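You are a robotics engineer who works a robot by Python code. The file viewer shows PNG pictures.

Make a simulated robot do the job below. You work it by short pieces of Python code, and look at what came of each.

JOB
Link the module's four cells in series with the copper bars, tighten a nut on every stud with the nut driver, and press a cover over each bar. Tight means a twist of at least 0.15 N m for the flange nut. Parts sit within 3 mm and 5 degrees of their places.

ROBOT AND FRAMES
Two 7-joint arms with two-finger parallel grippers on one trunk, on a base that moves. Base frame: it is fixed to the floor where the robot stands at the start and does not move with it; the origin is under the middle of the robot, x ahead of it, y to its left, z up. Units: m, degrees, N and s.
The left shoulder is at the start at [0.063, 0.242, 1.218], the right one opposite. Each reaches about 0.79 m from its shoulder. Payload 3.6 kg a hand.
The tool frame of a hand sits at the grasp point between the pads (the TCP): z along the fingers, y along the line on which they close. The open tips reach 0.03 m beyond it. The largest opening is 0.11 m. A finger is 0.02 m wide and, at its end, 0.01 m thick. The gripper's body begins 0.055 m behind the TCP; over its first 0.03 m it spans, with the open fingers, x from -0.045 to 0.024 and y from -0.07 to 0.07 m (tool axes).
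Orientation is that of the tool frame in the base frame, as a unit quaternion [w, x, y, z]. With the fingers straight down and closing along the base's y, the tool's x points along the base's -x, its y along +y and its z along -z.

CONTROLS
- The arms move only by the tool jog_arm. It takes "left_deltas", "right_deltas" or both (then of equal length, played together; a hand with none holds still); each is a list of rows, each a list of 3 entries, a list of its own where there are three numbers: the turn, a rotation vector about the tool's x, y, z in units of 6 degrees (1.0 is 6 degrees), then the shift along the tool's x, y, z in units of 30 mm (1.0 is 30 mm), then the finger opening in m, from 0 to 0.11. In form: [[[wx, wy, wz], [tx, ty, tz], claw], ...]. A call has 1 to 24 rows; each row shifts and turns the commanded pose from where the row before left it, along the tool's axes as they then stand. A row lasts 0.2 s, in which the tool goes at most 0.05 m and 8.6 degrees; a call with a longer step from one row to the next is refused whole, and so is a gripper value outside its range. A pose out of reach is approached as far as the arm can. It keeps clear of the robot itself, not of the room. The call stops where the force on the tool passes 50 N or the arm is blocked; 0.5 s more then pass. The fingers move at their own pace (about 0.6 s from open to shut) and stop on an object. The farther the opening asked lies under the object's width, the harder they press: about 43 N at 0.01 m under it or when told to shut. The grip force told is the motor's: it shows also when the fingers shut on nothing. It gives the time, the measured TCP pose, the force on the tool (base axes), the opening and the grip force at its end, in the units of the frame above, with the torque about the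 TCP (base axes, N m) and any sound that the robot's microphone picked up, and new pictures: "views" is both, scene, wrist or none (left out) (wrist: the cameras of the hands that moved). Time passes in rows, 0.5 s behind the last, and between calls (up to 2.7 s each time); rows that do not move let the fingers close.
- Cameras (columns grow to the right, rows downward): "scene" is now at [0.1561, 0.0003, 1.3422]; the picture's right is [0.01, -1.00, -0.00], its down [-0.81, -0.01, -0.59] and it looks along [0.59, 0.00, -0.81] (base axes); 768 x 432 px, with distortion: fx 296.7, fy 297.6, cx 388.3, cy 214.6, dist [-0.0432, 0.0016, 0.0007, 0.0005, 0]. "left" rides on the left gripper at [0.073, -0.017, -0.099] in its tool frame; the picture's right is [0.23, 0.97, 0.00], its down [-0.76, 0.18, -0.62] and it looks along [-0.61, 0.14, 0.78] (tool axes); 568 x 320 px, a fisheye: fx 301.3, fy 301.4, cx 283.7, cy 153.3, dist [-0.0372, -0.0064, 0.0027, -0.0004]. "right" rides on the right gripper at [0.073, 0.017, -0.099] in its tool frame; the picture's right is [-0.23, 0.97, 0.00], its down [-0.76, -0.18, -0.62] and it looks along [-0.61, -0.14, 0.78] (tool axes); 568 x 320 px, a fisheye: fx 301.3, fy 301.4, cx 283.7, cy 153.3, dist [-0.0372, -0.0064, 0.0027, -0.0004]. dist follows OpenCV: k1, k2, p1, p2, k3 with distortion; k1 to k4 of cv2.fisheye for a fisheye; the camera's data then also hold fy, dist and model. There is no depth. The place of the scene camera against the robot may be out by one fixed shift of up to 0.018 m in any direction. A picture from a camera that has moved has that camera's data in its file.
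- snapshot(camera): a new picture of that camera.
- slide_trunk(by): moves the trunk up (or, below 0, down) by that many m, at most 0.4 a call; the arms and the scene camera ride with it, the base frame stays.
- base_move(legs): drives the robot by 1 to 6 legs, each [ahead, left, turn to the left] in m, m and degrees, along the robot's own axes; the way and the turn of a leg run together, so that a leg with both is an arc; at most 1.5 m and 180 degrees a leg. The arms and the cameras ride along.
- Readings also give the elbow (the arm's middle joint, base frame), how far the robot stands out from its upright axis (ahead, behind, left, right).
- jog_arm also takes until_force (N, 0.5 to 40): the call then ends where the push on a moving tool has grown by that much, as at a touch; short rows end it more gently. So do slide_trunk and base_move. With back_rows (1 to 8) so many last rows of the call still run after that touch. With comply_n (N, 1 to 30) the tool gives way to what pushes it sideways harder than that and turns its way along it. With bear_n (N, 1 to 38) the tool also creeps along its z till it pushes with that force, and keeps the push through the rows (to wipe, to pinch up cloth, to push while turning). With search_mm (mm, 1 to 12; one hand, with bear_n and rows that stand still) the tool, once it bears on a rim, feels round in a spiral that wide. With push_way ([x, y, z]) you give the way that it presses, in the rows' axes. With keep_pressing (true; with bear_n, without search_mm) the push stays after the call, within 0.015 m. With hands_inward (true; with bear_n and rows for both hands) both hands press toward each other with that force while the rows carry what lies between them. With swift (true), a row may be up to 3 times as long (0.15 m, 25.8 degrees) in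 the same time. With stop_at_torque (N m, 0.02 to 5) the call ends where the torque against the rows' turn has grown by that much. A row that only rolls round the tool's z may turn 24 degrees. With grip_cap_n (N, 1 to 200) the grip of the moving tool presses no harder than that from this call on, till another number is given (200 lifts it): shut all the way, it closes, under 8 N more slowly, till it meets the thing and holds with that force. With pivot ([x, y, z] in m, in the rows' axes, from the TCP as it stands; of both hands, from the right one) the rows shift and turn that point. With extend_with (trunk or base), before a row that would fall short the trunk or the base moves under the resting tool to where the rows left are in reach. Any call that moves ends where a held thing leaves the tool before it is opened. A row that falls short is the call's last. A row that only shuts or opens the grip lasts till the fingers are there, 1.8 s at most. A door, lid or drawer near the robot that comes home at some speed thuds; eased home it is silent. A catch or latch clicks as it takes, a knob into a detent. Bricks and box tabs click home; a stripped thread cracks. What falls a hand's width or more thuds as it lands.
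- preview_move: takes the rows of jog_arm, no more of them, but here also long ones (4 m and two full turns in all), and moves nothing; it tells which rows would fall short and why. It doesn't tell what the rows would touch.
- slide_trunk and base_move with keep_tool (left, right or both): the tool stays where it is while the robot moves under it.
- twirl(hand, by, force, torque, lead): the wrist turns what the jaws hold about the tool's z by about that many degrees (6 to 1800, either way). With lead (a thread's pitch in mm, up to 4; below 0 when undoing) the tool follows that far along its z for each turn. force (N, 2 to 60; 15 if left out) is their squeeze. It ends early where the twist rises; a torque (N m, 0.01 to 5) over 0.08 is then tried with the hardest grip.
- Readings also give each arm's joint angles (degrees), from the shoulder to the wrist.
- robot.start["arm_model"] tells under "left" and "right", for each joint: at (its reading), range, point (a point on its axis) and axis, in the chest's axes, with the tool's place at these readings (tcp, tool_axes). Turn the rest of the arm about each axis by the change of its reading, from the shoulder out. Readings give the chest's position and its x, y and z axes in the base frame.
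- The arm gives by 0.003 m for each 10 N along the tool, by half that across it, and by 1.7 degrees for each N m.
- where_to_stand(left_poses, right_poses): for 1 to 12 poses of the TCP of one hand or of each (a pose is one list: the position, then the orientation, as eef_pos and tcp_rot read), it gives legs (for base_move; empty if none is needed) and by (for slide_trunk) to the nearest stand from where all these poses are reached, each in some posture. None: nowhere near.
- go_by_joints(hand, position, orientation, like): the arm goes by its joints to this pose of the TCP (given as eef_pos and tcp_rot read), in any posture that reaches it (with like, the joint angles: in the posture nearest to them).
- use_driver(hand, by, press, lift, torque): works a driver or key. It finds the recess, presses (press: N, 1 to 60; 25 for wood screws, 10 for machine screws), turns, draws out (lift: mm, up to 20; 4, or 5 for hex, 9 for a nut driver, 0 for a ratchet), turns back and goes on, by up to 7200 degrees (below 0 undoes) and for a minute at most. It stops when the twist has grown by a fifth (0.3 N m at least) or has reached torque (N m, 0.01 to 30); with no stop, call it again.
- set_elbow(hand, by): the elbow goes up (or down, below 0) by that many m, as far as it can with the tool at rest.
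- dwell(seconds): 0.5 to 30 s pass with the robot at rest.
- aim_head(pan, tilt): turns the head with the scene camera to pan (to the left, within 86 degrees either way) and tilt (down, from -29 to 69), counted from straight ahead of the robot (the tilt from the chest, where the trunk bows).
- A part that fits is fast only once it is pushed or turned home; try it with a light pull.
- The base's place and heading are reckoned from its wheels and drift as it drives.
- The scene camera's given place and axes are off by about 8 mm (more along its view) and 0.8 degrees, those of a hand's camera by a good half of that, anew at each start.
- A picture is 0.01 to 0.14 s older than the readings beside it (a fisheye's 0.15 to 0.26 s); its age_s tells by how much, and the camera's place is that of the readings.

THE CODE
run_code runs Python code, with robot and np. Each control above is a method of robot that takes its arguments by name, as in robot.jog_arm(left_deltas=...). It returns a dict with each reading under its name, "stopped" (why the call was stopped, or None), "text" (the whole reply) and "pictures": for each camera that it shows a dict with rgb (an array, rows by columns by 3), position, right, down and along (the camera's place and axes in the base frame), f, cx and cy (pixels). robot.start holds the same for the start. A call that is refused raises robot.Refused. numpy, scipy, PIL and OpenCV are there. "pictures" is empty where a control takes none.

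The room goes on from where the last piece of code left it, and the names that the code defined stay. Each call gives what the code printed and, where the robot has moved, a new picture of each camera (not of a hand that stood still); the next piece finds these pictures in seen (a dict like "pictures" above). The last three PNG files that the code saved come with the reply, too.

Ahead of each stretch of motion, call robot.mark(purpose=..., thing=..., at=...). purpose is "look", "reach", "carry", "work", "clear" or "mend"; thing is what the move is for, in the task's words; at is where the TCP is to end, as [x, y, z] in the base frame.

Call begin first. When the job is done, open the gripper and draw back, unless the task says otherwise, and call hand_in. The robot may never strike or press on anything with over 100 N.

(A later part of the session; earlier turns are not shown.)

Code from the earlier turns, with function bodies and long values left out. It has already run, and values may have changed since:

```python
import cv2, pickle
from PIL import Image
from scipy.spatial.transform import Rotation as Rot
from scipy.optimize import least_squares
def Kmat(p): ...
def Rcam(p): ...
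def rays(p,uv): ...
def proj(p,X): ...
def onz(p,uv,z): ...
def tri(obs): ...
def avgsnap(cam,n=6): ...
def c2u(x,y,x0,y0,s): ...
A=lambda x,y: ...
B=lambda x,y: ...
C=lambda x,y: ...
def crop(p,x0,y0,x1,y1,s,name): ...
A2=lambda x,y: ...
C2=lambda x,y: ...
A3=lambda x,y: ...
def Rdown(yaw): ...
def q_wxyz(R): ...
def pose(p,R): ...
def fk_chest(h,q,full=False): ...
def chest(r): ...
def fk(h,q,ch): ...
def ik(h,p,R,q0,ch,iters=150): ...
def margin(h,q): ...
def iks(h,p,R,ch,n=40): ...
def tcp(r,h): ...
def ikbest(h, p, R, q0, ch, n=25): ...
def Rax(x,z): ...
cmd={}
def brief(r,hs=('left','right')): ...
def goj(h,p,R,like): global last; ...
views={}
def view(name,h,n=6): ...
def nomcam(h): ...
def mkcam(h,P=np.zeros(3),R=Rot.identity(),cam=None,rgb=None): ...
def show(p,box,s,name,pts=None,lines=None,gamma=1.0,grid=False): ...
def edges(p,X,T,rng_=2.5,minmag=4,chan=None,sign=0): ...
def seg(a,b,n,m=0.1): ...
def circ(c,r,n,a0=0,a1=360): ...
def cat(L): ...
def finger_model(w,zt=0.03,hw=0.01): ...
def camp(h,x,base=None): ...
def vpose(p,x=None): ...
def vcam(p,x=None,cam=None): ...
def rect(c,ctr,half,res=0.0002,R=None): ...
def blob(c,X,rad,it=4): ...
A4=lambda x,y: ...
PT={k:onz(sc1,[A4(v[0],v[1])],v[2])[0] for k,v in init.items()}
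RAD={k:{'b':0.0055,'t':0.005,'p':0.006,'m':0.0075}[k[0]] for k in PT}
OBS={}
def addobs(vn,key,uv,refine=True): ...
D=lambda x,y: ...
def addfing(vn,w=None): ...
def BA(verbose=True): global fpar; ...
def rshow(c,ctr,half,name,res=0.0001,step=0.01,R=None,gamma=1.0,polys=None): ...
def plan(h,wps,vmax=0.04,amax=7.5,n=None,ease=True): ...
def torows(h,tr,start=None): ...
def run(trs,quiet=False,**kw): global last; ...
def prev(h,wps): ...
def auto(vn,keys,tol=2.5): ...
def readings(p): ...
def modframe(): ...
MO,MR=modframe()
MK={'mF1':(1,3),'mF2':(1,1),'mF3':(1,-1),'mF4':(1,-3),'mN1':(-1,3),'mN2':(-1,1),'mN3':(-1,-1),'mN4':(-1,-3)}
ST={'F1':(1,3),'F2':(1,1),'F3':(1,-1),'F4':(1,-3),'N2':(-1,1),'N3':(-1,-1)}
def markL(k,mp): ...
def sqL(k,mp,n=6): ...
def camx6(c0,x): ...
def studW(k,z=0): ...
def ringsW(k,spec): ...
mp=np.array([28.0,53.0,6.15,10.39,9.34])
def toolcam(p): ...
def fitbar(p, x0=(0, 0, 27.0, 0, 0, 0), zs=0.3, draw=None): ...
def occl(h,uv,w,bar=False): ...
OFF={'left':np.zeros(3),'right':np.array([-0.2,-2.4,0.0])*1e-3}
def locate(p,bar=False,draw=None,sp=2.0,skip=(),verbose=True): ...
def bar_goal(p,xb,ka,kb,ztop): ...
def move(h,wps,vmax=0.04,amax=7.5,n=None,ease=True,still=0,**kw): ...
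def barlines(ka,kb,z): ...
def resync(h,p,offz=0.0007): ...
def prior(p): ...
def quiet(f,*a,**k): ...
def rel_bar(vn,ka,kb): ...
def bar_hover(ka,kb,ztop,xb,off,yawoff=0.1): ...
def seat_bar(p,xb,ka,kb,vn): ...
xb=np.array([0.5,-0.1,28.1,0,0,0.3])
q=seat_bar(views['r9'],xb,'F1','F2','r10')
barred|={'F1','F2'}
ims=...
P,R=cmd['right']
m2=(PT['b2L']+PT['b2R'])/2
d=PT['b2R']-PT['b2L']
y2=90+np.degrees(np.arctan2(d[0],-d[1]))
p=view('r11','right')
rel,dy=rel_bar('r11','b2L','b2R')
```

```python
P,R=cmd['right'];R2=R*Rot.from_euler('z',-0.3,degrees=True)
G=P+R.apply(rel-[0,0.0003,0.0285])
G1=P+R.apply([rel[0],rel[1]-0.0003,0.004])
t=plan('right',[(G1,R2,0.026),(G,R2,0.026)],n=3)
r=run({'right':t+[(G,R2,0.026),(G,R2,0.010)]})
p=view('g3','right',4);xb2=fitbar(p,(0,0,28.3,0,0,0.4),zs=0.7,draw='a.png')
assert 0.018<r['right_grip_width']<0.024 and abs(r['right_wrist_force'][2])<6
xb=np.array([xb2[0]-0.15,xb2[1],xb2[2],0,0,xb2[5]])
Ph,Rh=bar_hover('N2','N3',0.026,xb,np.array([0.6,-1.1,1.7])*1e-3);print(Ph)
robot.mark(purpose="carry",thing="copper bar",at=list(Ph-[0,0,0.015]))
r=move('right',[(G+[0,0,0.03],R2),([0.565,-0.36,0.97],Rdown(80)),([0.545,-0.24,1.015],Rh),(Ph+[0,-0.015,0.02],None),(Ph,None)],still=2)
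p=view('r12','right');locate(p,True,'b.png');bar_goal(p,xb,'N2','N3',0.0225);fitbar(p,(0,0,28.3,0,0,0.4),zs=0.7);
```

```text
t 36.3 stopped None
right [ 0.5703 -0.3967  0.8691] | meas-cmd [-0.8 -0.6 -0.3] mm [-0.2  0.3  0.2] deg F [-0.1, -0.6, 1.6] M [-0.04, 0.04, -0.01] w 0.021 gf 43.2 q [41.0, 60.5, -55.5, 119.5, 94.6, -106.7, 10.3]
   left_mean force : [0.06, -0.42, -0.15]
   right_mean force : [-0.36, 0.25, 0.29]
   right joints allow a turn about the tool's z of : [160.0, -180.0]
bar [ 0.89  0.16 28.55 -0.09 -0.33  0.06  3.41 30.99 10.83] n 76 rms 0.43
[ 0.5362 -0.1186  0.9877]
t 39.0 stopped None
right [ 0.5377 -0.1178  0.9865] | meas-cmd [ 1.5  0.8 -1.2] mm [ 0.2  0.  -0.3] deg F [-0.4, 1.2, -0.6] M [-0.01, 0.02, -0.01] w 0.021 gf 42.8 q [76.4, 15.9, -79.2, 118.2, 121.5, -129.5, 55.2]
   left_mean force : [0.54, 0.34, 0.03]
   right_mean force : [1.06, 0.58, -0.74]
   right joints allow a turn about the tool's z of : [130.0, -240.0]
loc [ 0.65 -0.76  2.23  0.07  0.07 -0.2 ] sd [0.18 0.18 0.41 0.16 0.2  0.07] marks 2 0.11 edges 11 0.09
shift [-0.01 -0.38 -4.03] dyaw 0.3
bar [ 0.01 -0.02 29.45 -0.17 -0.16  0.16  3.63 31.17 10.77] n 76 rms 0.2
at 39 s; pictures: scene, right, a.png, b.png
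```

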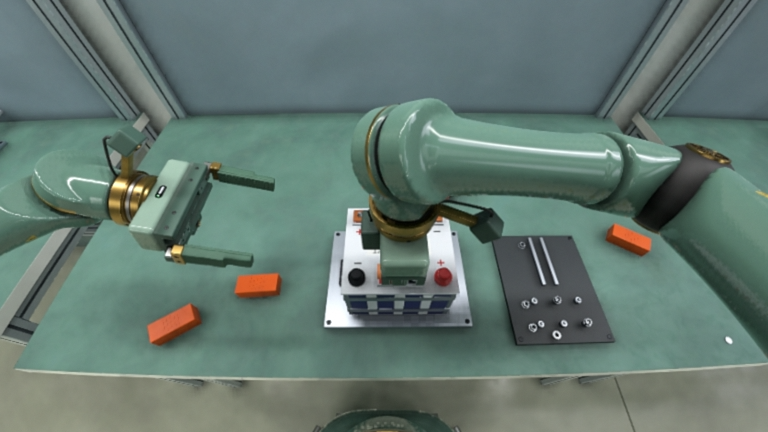

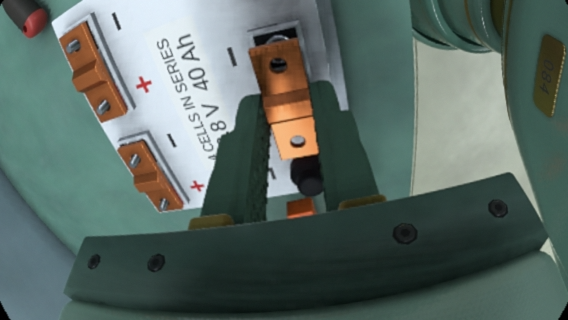

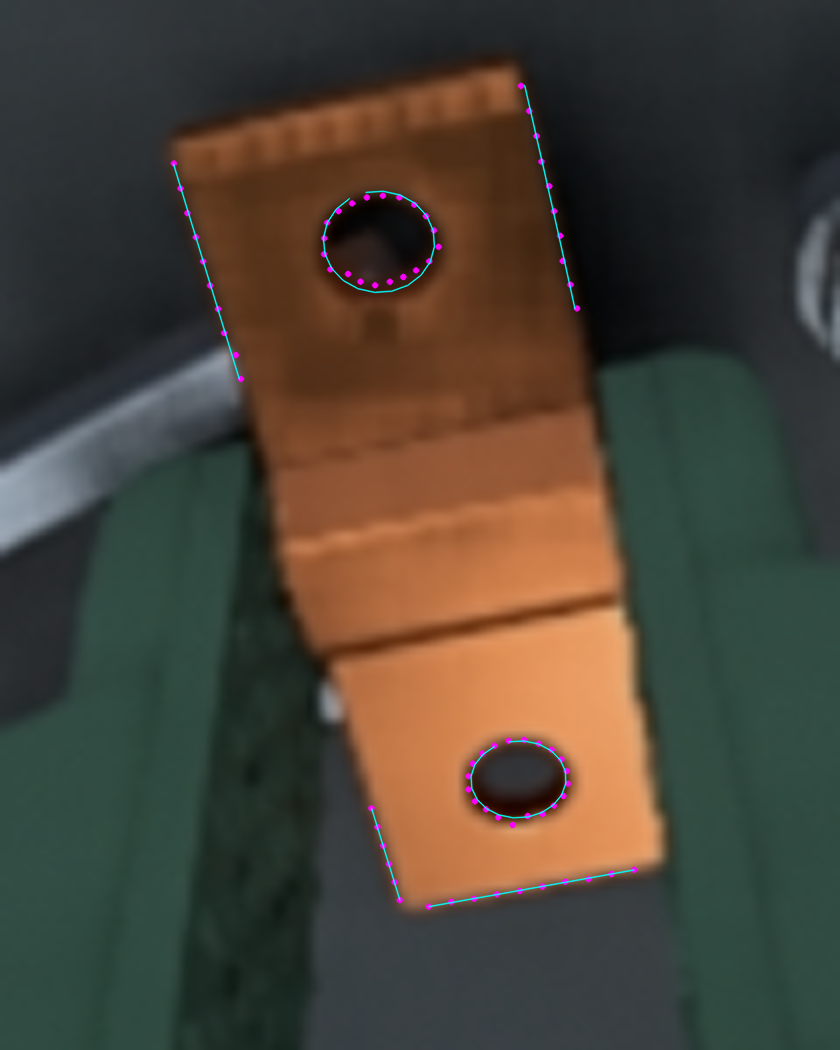

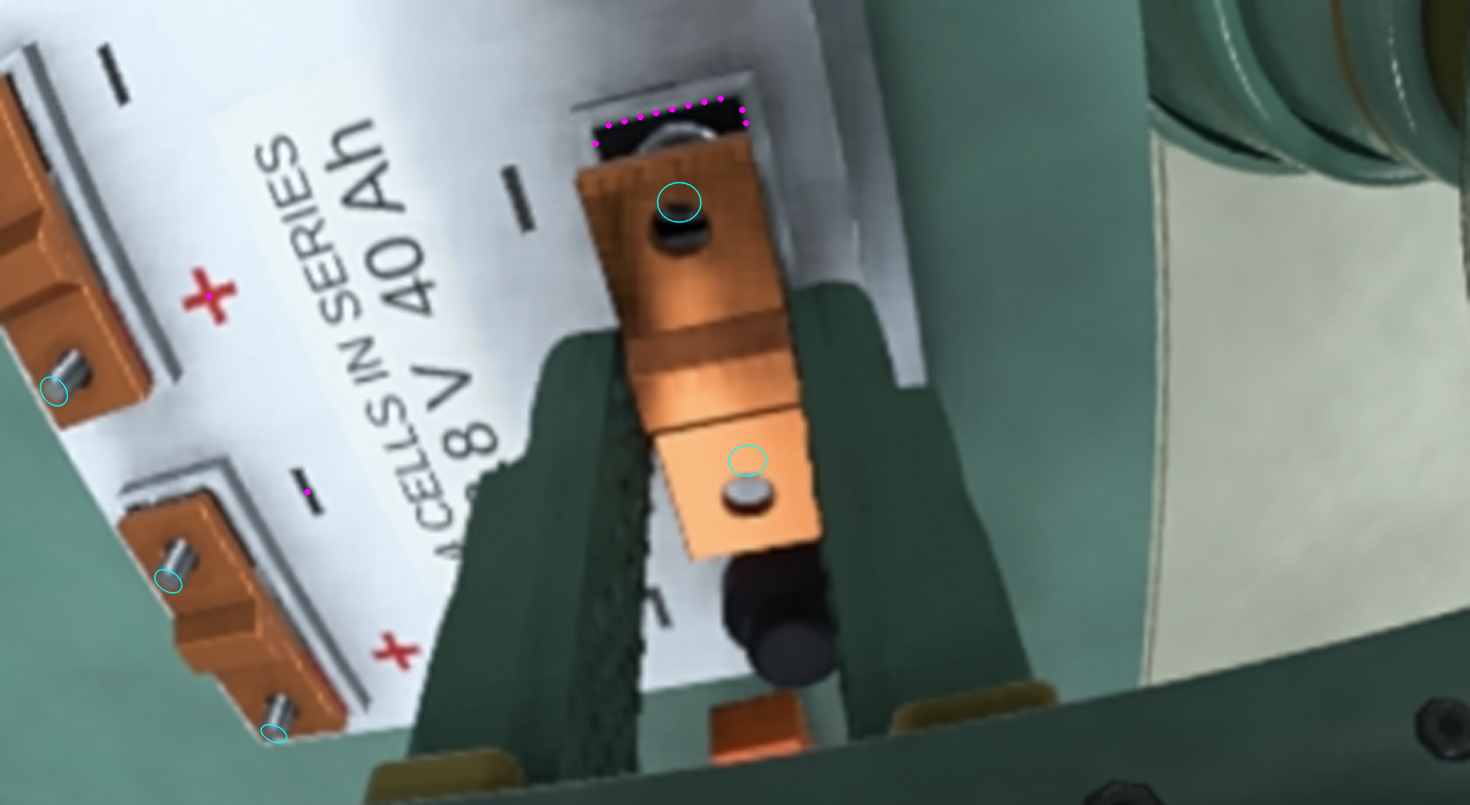

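```python
xb=np.array([0.3,0.05,29.0,0,0,0.15])
q=seat_bar(views['r12'],xb,'N2','N3','r13')
print(((readings(q)-q['loc'][0])*1e3).round(1).tolist())
```

```text
shift [-0.12 -0.82 -3.88] dyaw 0.39
t 41.2 stopped stopped in row 8 (right hand): the force on the tool changed by as much as was asked; the commanded pose now lies on the row's line, as far along as the tool got
right [ 0.5359 -0.1197  0.9722] | meas-cmd [-0.2 -0.3  2.9] mm [-0.2 -0.  -0.3] deg F [-0.4, 0.9, 2.0] M [-0.04, 0.04, 0.01] w 0.021 gf 43.1 q [73.4, 16.0, -79.1, 117.6, 119.1, -130.5, 53.9]
   right joints allow a turn about the tool's z of : [130.0, -240.0]
   stopped in row 8 (right hand) : the force on the tool changed by as much as was asked; the commanded pose now lies on the row's line, as far along as the tool got
loc [ 1.29 -1.52  5.77 -0.    0.23  0.01] sd [0.14 0.18 0.39 0.12 0.22 0.08] marks 4 0.12 edges 0 
bar top height 11.242323711635581
shift [-0.57  0.8  -0.24] dyaw -0.22
[[-1.5, 1.2, -2.8], [-0.4, 2.6, -1.9], [-0.6, 2.0, -1.9]]
at 41 s; pictures: scene, right, b.png, a.png
```

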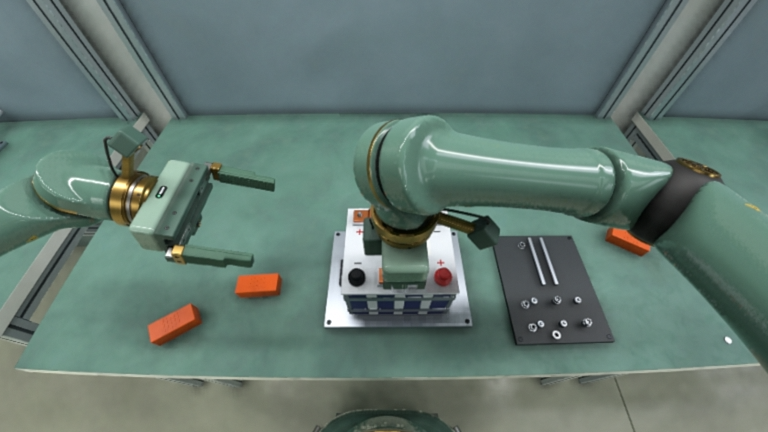

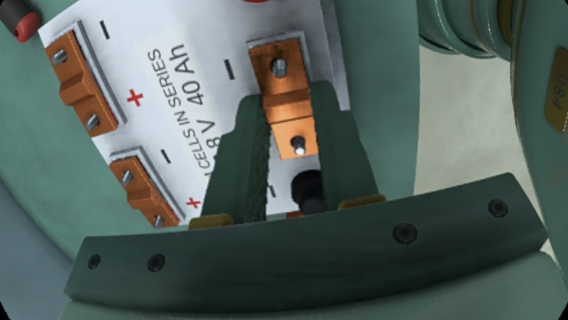

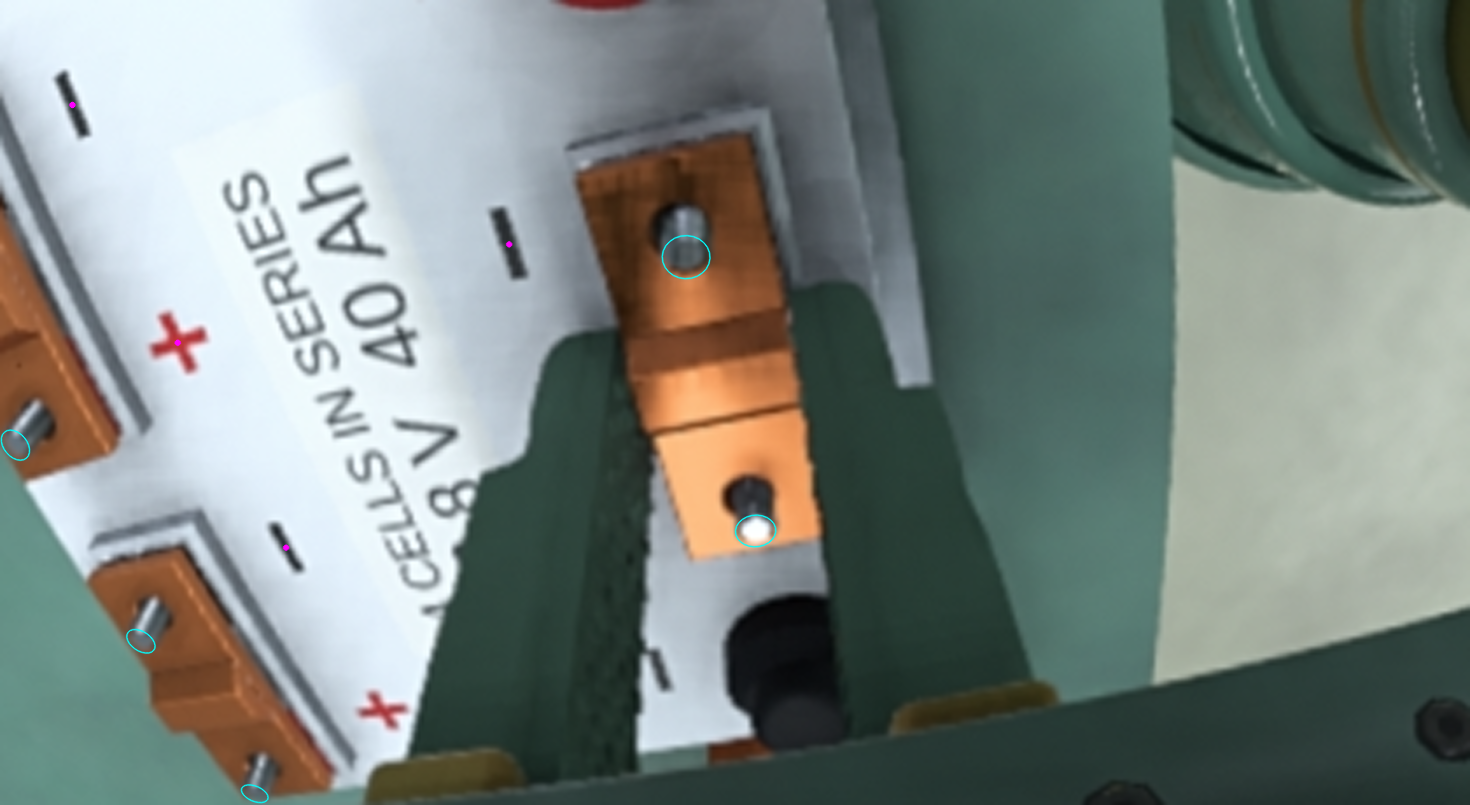

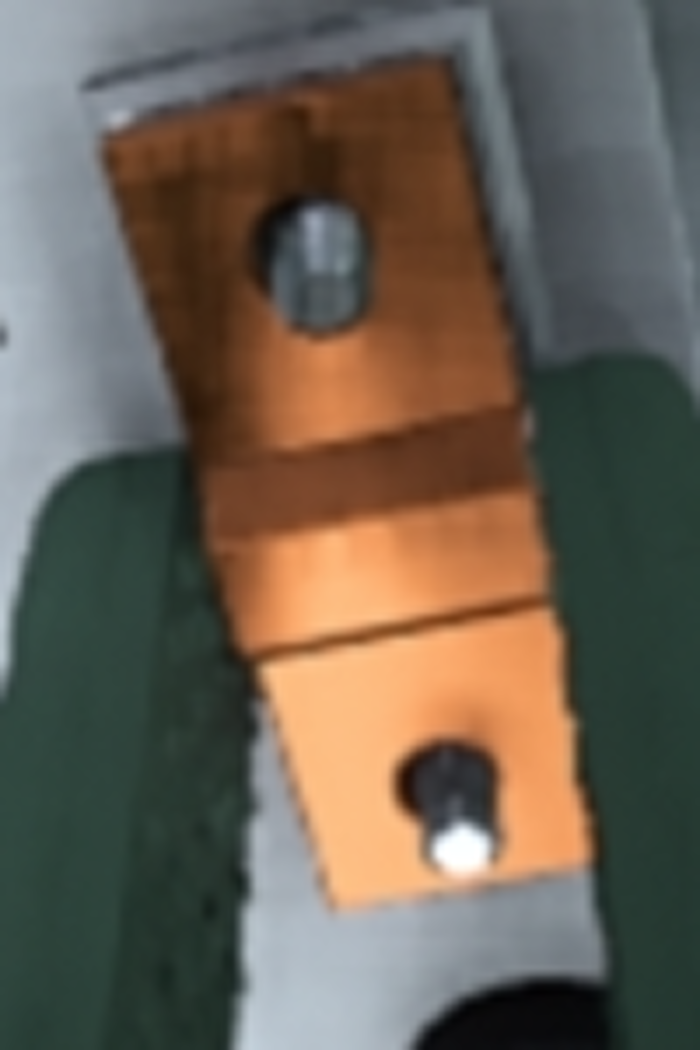

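```python
resync('right',views['r13'],0.0021);barred|={'N2','N3'}
ims=[rshow(vcam(views[v]),[0.5375,-0.3998,z],0.012,None,res=0.00006,step=0.005) for z in (0.838,0.8435) for v in ['r8','r11','r3']]
Image.fromarray(np.vstack([np.hstack(ims[:3]),np.hstack(ims[3:])])).save('a.png')
rshow(vcam(views['r11']),[0.51,-0.37,0.8355],(0.042,0.042),'b.png',res=0.00008,step=0.005)
ims=[rshow(vcam(views[v]),[0.654,-0.369,0.8355],0.015,None,res=0.00007,step=0.005,gamma=0.7) for v in ['r1','r2','r11']]
Image.fromarray(np.hstack(ims)).save('c.png')
```

```text
at 41 s; pictures: a.png, b.png, c.png
```

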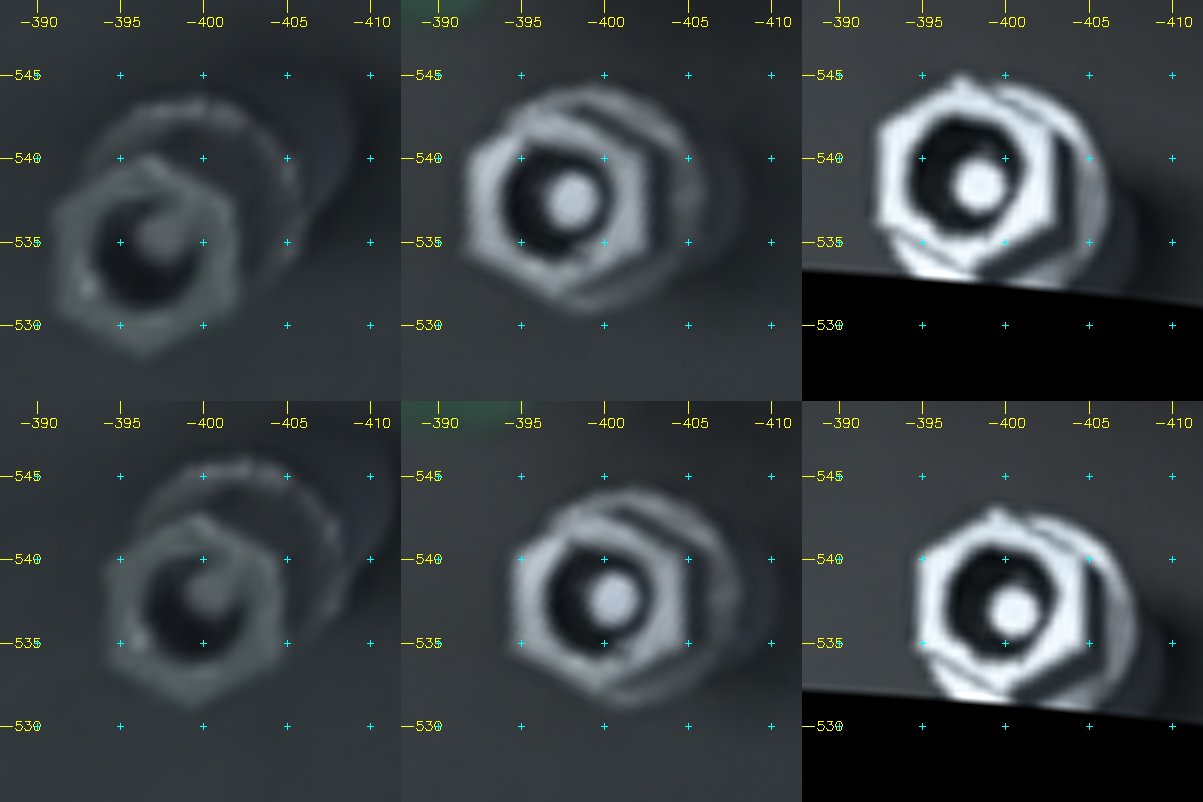

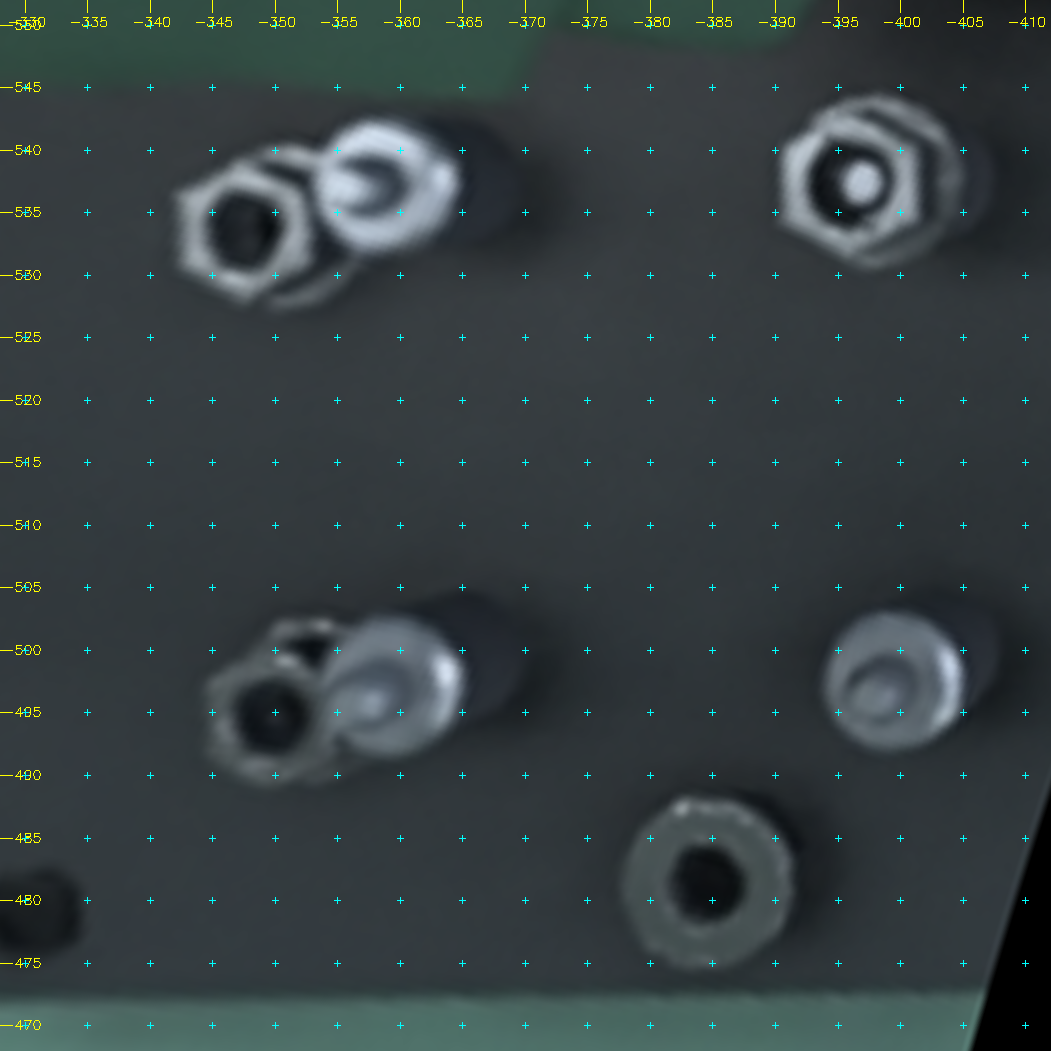

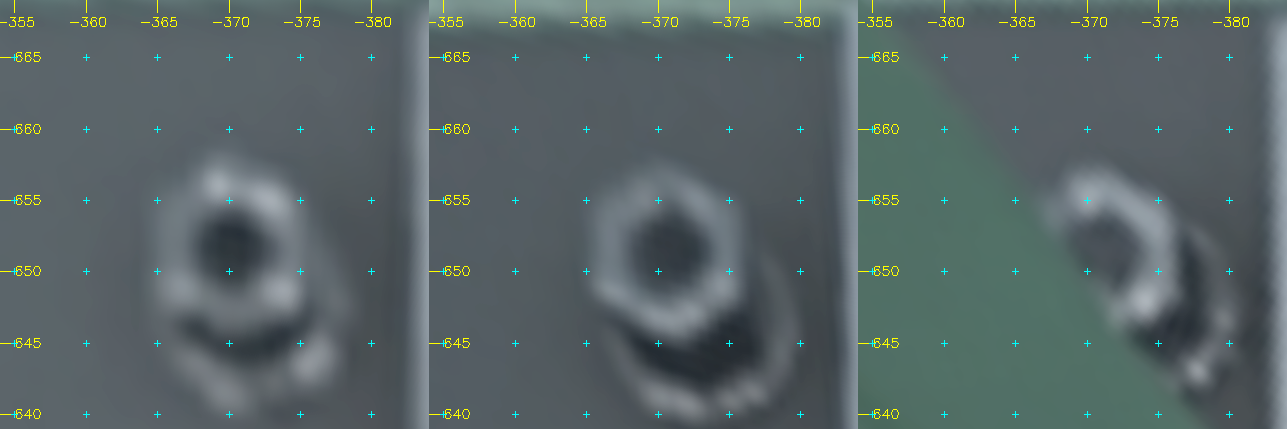

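```python
RES=0.00015
def normtex(im):
    g=im.astype(np.float32)[...,1];bg=cv2.GaussianBlur(cv2.dilate(g,np.ones((25,25),np.uint8)),(0,0),8)
    return cv2.GaussianBlur(np.clip(1-g/np.maximum(bg,1),0,1),(0,0),1.5)
PATCH=[(x,y) for x in (0.006,-0.005) for y in (0.031,0.0185,0.006,-0.0065,-0.019,-0.032)]
HP=(0.0057,0.0069)
def patchvis(c,h,w,bar,x,y,m=0.002):
    ring=np.array([[x+a*(HP[0]+m),y+b*(HP[1]+m),0] for a in(-1,0,1) for b in(-1,0,1)])
    u=proj(c,MO+MR.apply(ring))
    return u.min()>1 and u[:,0].max()<566 and u[:,1].max()<318 and not occl(h,u,w,bar).any()
TEX={}
for (x,y) in PATCH:
    L=[]
    for v in ['r4','r5b','r6','r7','r9','r10','r12','r13']:
        p=views[v];c=p['loccam']
        if patchvis(c,'right',p['w'],True,x,y,0.0005):
            L.append(normtex(rect(c,MO+MR.apply([x,y,0]),(HP[0]+0.003,HP[1]+0.003),RES,MR)[0])[20:-20,20:-20])
    if L: TEX[x,y]=np.mean(L,0)
    print((x,y),len(L),end='; ')
def matchpatch(c,xy):
    W=MO+MR.apply([xy[0],xy[1],0]);g=normtex(rect(c,W,(HP[0]+0.003,HP[1]+0.003),RES,MR)[0])
    s=cv2.matchTemplate(g,TEX[xy],cv2.TM_CCOEFF_NORMED);i,j=np.unravel_index(s.argmax(),s.shape)
    if s[i,j]<0.7 or i in(0,s.shape[0]-1) or j in (0,s.shape[1]-1): return None
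    sp=lambda a,b,c_:0.5*(a-c_)/(a-2*b+c_)
    di=i+sp(*s[i-1:i+2,j])-20;dj=j+sp(*s[i,j-1:j+2])-20
    return W,proj(c,W+MR.apply([-di*RES,-dj*RES,0]))[0]
def locate(p,bar=False,draw=None,sp=2.0,skip=(),verbose=True,sr=0.2,box=(84,0,504,230)):
    h=p['hand'];Pc,Rc=p['cmd'];x=np.r_[OFF[h]*1e3,0,0,0];x0=x.copy()
    base=vcam(p)
    def cam(x):
        d=mkcam(h,Pc+x[:3]*1e-3,Rot.from_rotvec(np.radians(x[3:]))*Rc,rgb=p['rgb']);d['_sp']=base['_sp'];return d
    for it in range(4):
        c=cam(x);ms=[];mu=[];sg=[]
        for k in MK:
            if k in skip: continue
            W=MO+MR.apply(markL(k,mp));ring=proj(c,circ(W,0.0062,12)[0])
            if ring.min()<1 or ring[:,0].max()>566 or ring[:,1].max()>318 or occl(h,ring,p['w'],bar).any(): continue
            u=blob(c,W,0.007)
            if u is not None and np.linalg.norm(u-proj(c,W)[0])<(9 if it==0 else 2): ms.append(W);mu.append(u);sg.append(0.15)
        nm=len(ms)
        for xy in TEX:
            if patchvis(c,h,p['w'],bar,*xy,0.0005):
                o=matchpatch(c,xy)
                if o is not None: ms.append(o[0]);mu.append(o[1]);sg.append(0.25)
        if not ms: print('no landmarks');return None
        def f(x): return np.r_[((proj(cam(x),ms)-np.array(mu))/np.array(sg)[:,None]).ravel(),(x[:3]-x0[:3])/sp,x[3:]/sr]
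        s=least_squares(f,x,loss='soft_l1');x=s.x
    sd=np.sqrt(np.diag(np.linalg.inv(s.jac.T@s.jac)));c=cam(x);e=proj(c,ms)-np.array(mu)
    if verbose: print('loc',x.round(2),'sd',sd.round(2),'marks',nm,'label',len(ms)-nm,'rms',e.std().round(2),'max',np.abs(e).max().round(2))
    p['loc']=(Pc+x[:3]*1e-3,Rot.from_rotvec(np.radians(x[3:]))*Rc);p['loccam']=c;OFF[h]=x[:3]*1e-3
    if draw: show(c,box,3.5,draw,np.array(mu),[proj(c,L) for k in ST for L in ringsW(k,[(0.0185,0.0028)])])
    return p['loc']
keep=OFF['right'].copy();print()
for v in ['r6','r9','r10','r12','r13']:
    old=views[v]['loc'][0];OFF['right']=old-views[v]['cmd'][0];new=locate(views[v],True)[0];print(v,(new-old)*1e3)
OFF['right']=keep;print(keep)
```

```text
(0.006, 0.031) 2; (0.006, 0.0185) 3; (0.006, 0.006) 2; (0.006, -0.0065) 6; (0.006, -0.019) 6; (0.006, -0.032) 6; (-0.005, 0.031) 4; (-0.005, 0.0185) 6; (-0.005, 0.006) 5; (-0.005, -0.0065) 6; (-0.005, -0.019) 6; (-0.005, -0.032) 6; 
loc [ 0.74 -1.62  1.17 -0.03  0.08  0.1 ] sd [0.16 0.14 0.32 0.12 0.17 0.06] marks 4 label 8 rms 0.06 max 0.16
r6 [ 0.0708 -0.1922  0.2404]
loc [ 0.91 -0.97  1.59 -0.11 -0.05  0.11] sd [0.17 0.22 0.42 0.2  0.19 0.09] marks 3 label 4 rms 0.07 max 0.16
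r9 [ 0.1691  0.0393 -0.1555]
loc [ 1.51 -0.77  5.01 -0.1  -0.04  0.09] sd [0.12 0.17 0.38 0.19 0.18 0.09] marks 3 label 4 rms 0.07 max 0.13
r10 [ 0.1411  0.068  -0.0925]
loc [ 0.42 -0.84  2.52 -0.05  0.04 -0.15] sd [0.18 0.23 0.32 0.15 0.17 0.09] marks 3 label 9 rms 0.05 max 0.13
r12 [-0.2306 -0.0834  0.2945]
loc [ 1.16 -1.39  5.58 -0.05  0.09 -0.05] sd [0.14 0.16 0.33 0.14 0.17 0.08] marks 4 label 7 rms 0.09 max 0.23
r13 [-0.1365  0.1384 -0.1877]
[ 0.0013 -0.0015  0.0021]
at 41 s; pictures: none, as the robot has not moved
```

```python
NUT={'n1':np.array([0.5372,-0.3995,0.8435]),'n2':np.array([0.4975,-0.440,0.8435]),'n3':np.array([0.5337,-0.3478,0.8357]),'n4':np.array([0.4947,-0.3502,0.8357]),'n5':np.array([0.6515,-0.3705,0.8357]),'n6':np.array([0.4813,-0.3847,0.8357])}
def hexpts(af=0.010,a0=0): 
    a=np.radians(a0+60*np.arange(7));return af/np.sqrt(3)*np.c_[np.cos(a),np.sin(a),0*a]
def fitnut(p,x0,zs=0.5,inhand=False,name='a.png',rg=(2.5,1.8,1.2)):
    """nut top centre in tool frame (mm) and hex angle (0: flats face the pads)"""
    c=toolcam(p);x0=np.array(x0,float);x=np.r_[x0,3.0]
    def model(x):
        H=hexpts(0.010,x[3]);X,T=cat([seg(H[i],H[i+1],5,0.2) for i in range(6)]+[circ([0,0,0],x[4]*1e-3,18)])
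        return X+x[:3]*1e-3,T
    for r_ in rg:
        X,T=model(x);v=np.ones(len(X),bool)
        if inhand: v=(X[:,1]<0.0028)&(X[:,1]>-0.0045)
        i,uv,n,mg=edges(c,X[v],T[v],r_,6)
        f=lambda x:np.r_[((proj(c,model(x)[0][v][i])-uv)*n).sum(1)/0.3,(x[2]-x0[2])/zs,(x[4]-3)/0.15,(x[3]-x0[3])/10]
        s=least_squares(f,x,loss='cauchy');x=s.x
    print('nut',x.round(2),'n',len(i),'rms',np.std(s.fun[:len(i)]*.3).round(2))
    if name:
        u=proj(c,x[:3]*1e-3)[0].round().astype(int);box=(u[0]-30,u[1]-28,u[0]+30,u[1]+28)
        o=x[:3]*1e-3;Ls=[proj(c,hexpts(0.010,x[3])+o),proj(c,circ(o,x[4]*1e-3,24)[0]),proj(c,circ(o+[0,0,0.005],0.00675,24)[0])]
        Image.fromarray(np.hstack([show(c,box,11,None,gamma=0.7),show(c,box,11,None,uv,Ls,gamma=0.7)])).save(name)
    return x
P,R=cmd['right'];N=NUT['n1']
robot.mark(purpose="clear",thing="copper bar",at=list(P+[0,0,0.03]))
run({'right':[(P,R,0.030)]},quiet=True)
robot.mark(purpose="reach",thing="flange nut",at=list(N+[0,0,0.026]))
move('right',[(P+[0,0,0.034],R),([0.537,-0.24,1.01],Rdown(100)),([0.537,-0.385,0.935],Rdown(120)),(N+[0,0,0.039],None,0.019)],still=2)
p=view('n1a','right');show(p,(84,0,568,230),3,'b.png');
xn=fitnut(p,(0,0,39,0),rg=(4,2.5,1.8,1.2))
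```

```text
t 44.7 stopped None
right [ 0.5379 -0.4002  0.8807] | meas-cmd [ 0.7 -0.7 -1.8] mm [ 0.2 -0.1 -0. ] deg F [0.2, 0.2, -0.3] M [-0.01, 0.04, -0.01] w 0.0191 gf 0.0 q [26.6, 61.6, -40.6, 127.1, 95.3, -113.1, -31.8]
   left_mean force : [0.18, 0.25, -0.16]
   right_mean force : [0.16, 0.16, -0.77]
   right joints allow a turn about the tool's z of : [200.0, -140.0]
nut [ 0.02  0.66 39.06 -0.06  3.28] n 39 rms 0.35
at 45 s; pictures: scene, right, b.png, a.png
```

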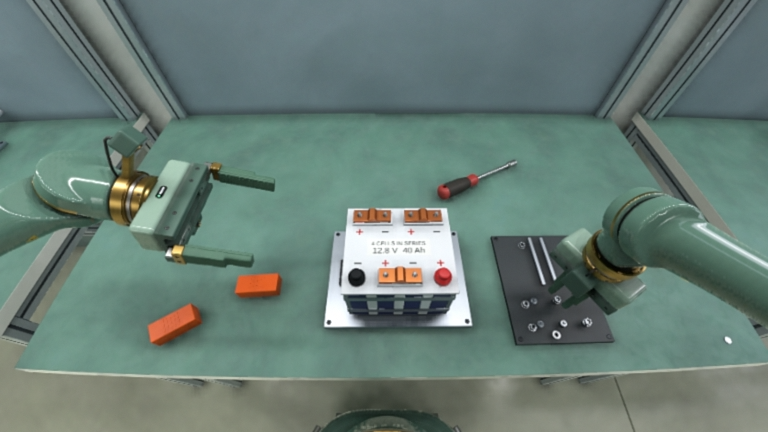

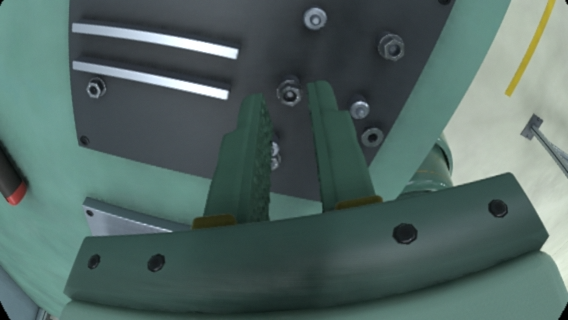

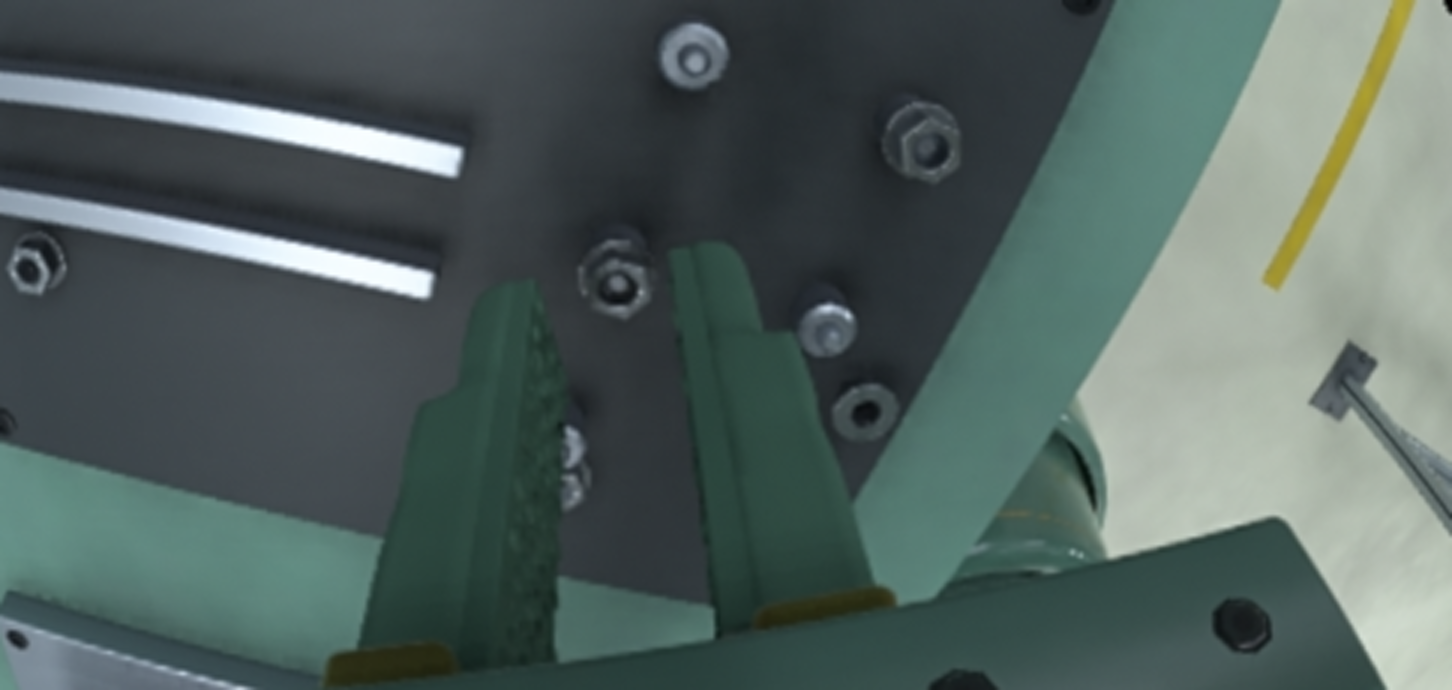

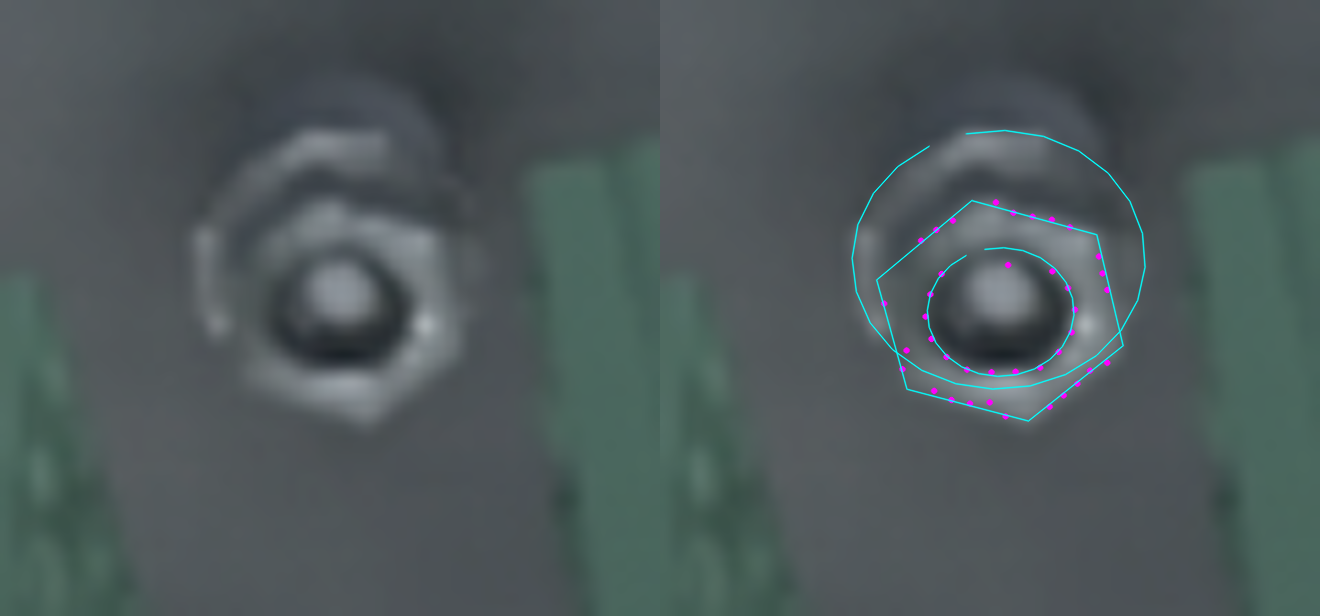

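```python
def nutobs(vn,k,a0=0,rg=(3,2,1.3),hexa=True):
    c=vcam(views[vn]);W=PT[k];x=np.array([0,0,a0,3.2 if hexa else 2.9])
    def model(x):
        if hexa:
            H=hexpts(0.010,x[2]);X,T=cat([seg(H[i],H[i+1],5,0.2) for i in range(6)]+[circ([0,0,0],x[3]*1e-3,18)])
        else: X,T=cat([circ([0,0,0],0.00675,30),circ([0,0,0],x[3]*1e-3,18)])
        return X+W+[x[0]*1e-3,x[1]*1e-3,0],T
    for r_ in rg:
        X,T=model(x);i,uv,n,mg=edges(c,X,T,r_,6)
        f=lambda x:np.r_[((proj(c,model(x)[0][i])-uv)*n).sum(1)/0.3,(x[3]-3.1)/0.15,(x[2]-a0)/10]
        s=least_squares(f,x,loss='cauchy');x=s.x
    print(vn,k,x.round(2),len(i),np.median(np.abs(s.fun[:len(i)]*.3)).round(2))
    OBS[vn,k]=proj(c,W+[x[0]*1e-3,x[1]*1e-3,0])[0]
for k in NUT: PT[k]=NUT[k].copy()
for vn,ks in {'n1a':['n1','n2','n5'],'r11':['n1','n3','n4'],'r8':['n1','n3','n4'],'r1':['n1','n3','n5'],'r2':['n5'],'r3':['n1']}.items():
    for k in ks: nutobs(vn,k)
nutobs('n1a','n6',hexa=False);nutobs('r11','n6',hexa=False);nutobs('r8','n6',hexa=False)
PT['tNL']=np.array([0.4755,-0.3215,0.8292]);RAD['tNL']=0.0045
auto('r11',['tNL','tFR']);auto('r8',['tNL']);auto('n1a',['tFL'])
BA(False);print({k:(PT[k]*1e3).round(1).tolist() for k in list(NUT)+['tNL','tFL','tFR','b2R','b3N']})
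Pv,Rv=vpose(views['n1a']);print(Rv.inv().apply(PT['n1']-Pv)*1e3)
```

```text
n1a n1 [-0.55 -0.37  0.12  3.28] 38 0.15
n1a n2 [-0.46  0.11 -2.18  3.19] 44 0.13
n1a n5 [-1.62 -1.47  1.42  3.06] 45 0.1
r11 n1 [ 0.44 -0.09  3.48  3.32] 45 0.23
r11 n3 [-0.06  0.13 64.01  3.2 ] 48 0.12
r11 n4 [0.01 0.36 0.06 3.08] 43 0.15
r8 n1 [-0.1  -0.06  1.91  3.24] 46 0.19
r8 n3 [  0.37  -1.53 -24.71   4.44] 41 0.6
r8 n4 [ 0.2   0.62 -4.07  3.01] 32 0.12
r1 n1 [ 0.28 -0.15  0.38  3.15] 41 0.2
r1 n3 [-1.1   1.19 -0.11  3.02] 41 0.08
r1 n5 [-0.23  0.12  5.6   2.9 ] 34 0.27
r2 n5 [-0.6  -0.35 -1.73  3.06] 39 0.13
r3 n1 [ 0.11 -0.21  2.59  3.49] 41 0.19
n1a n6 [-0.59 -0.23  0.    3.01] 45 0.1
r11 n6 [0.11 0.05 0.   3.03] 48 0.15
r8 n6 [0.1  0.29 0.   3.08] 45 0.14
skip r11 tNL [469.2136 117.4451] [470.1247 120.7636]
camL [-1.34  2.43 -0.43  0.75  0.05  0.22] [0.45 0.42 0.66 0.11 0.14 0.14]
camR [-4.36 -3.17  6.38  0.09 -0.25  0.  ] [0.39 0.34 0.64 0.1  0.12 0.11] fing [9.63 0.74]
l1 rms 0.04 [-0.23  0.05 -0.69  0.09  0.11  0.21] []
l_0 rms 0.09 [-0.13  0.5   0.6   0.05  0.01 -0.08] []
n1a rms 0.05 [ 0.47 -0.06  0.58  0.13 -0.05  0.12] []
r1 rms 0.10 [-0.3  -0.31 -0.49  0.03 -0.05 -0.14] []
r11 rms 0.13 [-0.23 -0.82  0.5  -0.26  0.07 -0.04] []
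r2 rms 0.06 [-0.25  0.46 -0.46  0.03 -0.13  0.14] []
r3 rms 0.08 [ 0.4   0.56  0.49 -0.02  0.03  0.07] []
r4 rms 0.06 [ 0.53 -2.07 -0.58 -0.01 -0.05 -0.32] []
r8 rms 0.43 [-1.52 -0.97 -0.78  0.09 -0.03  0.01] [('n3', array([-0.1,  1.8]))]
r_0 rms 0.10 [ 0.09  0.68  0.53  0.1  -0.01  0.04] []
s1 rms 0.08 [ 6.08 -0.68 -4.82 -0.27  0.56 -0.33] []
fr1 rms 0.34  
fl1 rms 0.35  
fl_0 rms 0.54  
{'n1': [537.1, -399.8, 843.7], 'n2': [497.4, -440.0, 843.5], 'n3': [533.0, -346.2, 833.7], 'n4': [493.5, -348.2, 833.8], 'n5': [652.0, -370.2, 834.3], 'n6': [479.8, -383.6, 833.8], 'tNL': [474.9, -323.1, 828.1], 'tFL': [669.0, -321.5, 828.6], 'tFR': [670.7, -475.6, 828.1], 'b2R': [565.2, -417.0, 840.6], 'b3N': [553.1, -455.7, 831.8]}
[-0.0403  0.6305 39.3683]
at 45 s; pictures: none, as the robot has not moved
```

```python
OBS.pop(('r8','n3'));quiet(BA,False)
def grab_nut(rel,xoff=0.0,ztop=26.3,w0=0.019,dyaw=0,vn='g'):
    P,R=cmd['right'];R2=R*Rot.from_euler('z',dyaw,degrees=True)
    G=P+R.apply(np.array(rel)*1e-3)-R2.apply([xoff*1e-3,0,ztop*1e-3]);G1=np.r_[G[:2],P[2]-0.004]
    t=plan('right',[(G1,R2,w0),(G,R2,w0)],n=3)
    r=run({'right':t+[(G,R2,0.004)]})
    p=view(vn,'right',5);return p
p=grab_nut([0,0.65,39.3],vn='n1g')
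xn=fitnut(p,(0,0,26.3,0),zs=0.3,inhand=True)
```

```text
t 46.4 stopped None
right [ 0.5375 -0.3995  0.8671] | meas-cmd [ 0.9  0.3 -2.4] mm [ 0.2 -0.1 -0. ] deg F [-0.4, 0.3, 0.4] M [-0.01, 0.0, -0.01] w 0.0117 gf 32.9 q [25.2, 60.7, -41.0, 125.9, 92.7, -111.5, -33.2]
   right joints allow a turn about the tool's z of : [200.0, -140.0]
nut [ 0.02  0.59 26.3  -5.26  3.75] n 17 rms 0.74
at 46 s; pictures: scene, right, a.png
```

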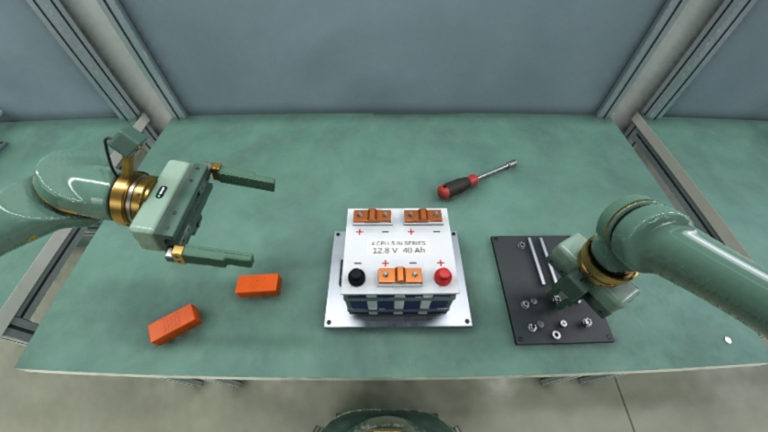

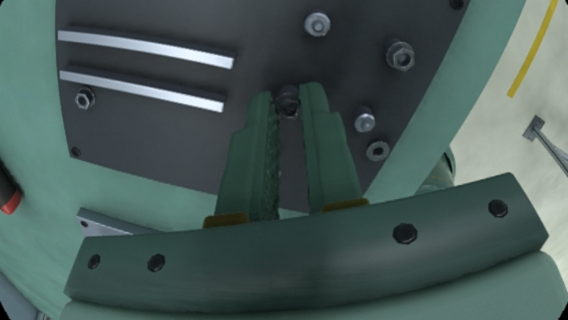

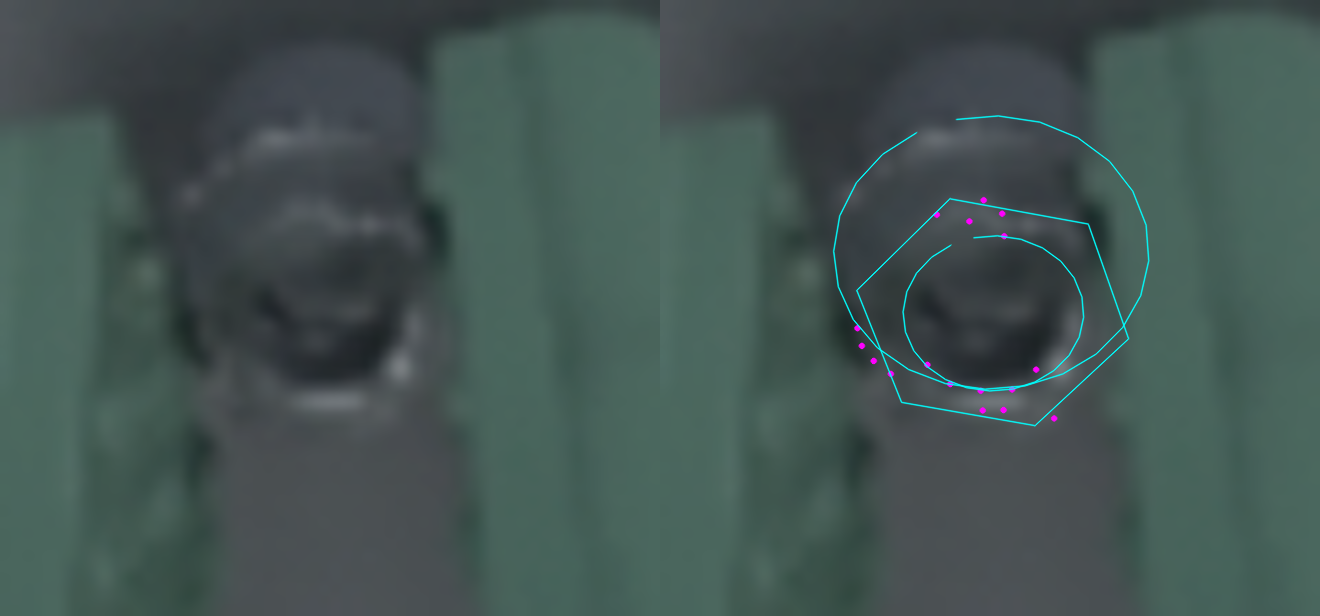

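```python
def trayloc(vn,nuts,blobs=(),flip=()):
    for k in nuts: quiet(nutobs,vn,k)
    for k in flip: quiet(nutobs,vn,k,hexa=False)
    auto(vn,blobs)
    p=views[vn];ks=[k for k in PT if (vn,k) in OBS]
    f=lambda x:np.r_[((proj(vcam(p,x),[PT[k] for k in ks])-np.array([OBS[vn,k] for k in ks]))/0.2).ravel(),x[:3]/1.2,x[3:]/0.2]
    s=least_squares(f,np.zeros(6),loss='soft_l1');p['x']=s.x
    print(vn,s.x.round(2),'sd',np.sqrt(np.diag(np.linalg.inv(s.jac.T@s.jac))).round(2),'res',(s.fun[:-6]*0.2).round(1))
    return vpose(p)
Pv,Rv=trayloc('n1g',['n2','n5'],['tFL'],['n6']);print(Rv.inv().apply(PT['n1']-Pv)*1e3)
p=views['n1g'];c=toolcam(p)
def fl(w): return [proj(c,[[-.0096,s*w/2,-0.01],[-.0096,s*w/2,.03],[.0096,s*w/2,.03],[.0096,s*w/2,-0.01]]) for s in(-1,1)]
o=Rv.inv().apply(PT['n1']-Pv)
Ls=[proj(c,hexpts(0.010,0)+o),proj(c,circ(o+[0,0,0.005],0.00675,24)[0])]+fl(0.0117)
Image.fromarray(np.hstack([show(c,(255,70,325,140),10,None,gamma=0.55),show(c,(255,70,325,140),10,None,None,Ls,gamma=0.55)])).save('a.png')
```

```text
n1g [ 0.82  0.7  -0.05  0.07 -0.09  0.05] sd [0.19 0.1  0.2  0.15 0.11 0.07] res [-0.  0. -0.  0.  0. -0.  0. -0.]
[ 0.3755  0.6279 25.8421]
at 46 s; pictures: a.png
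```

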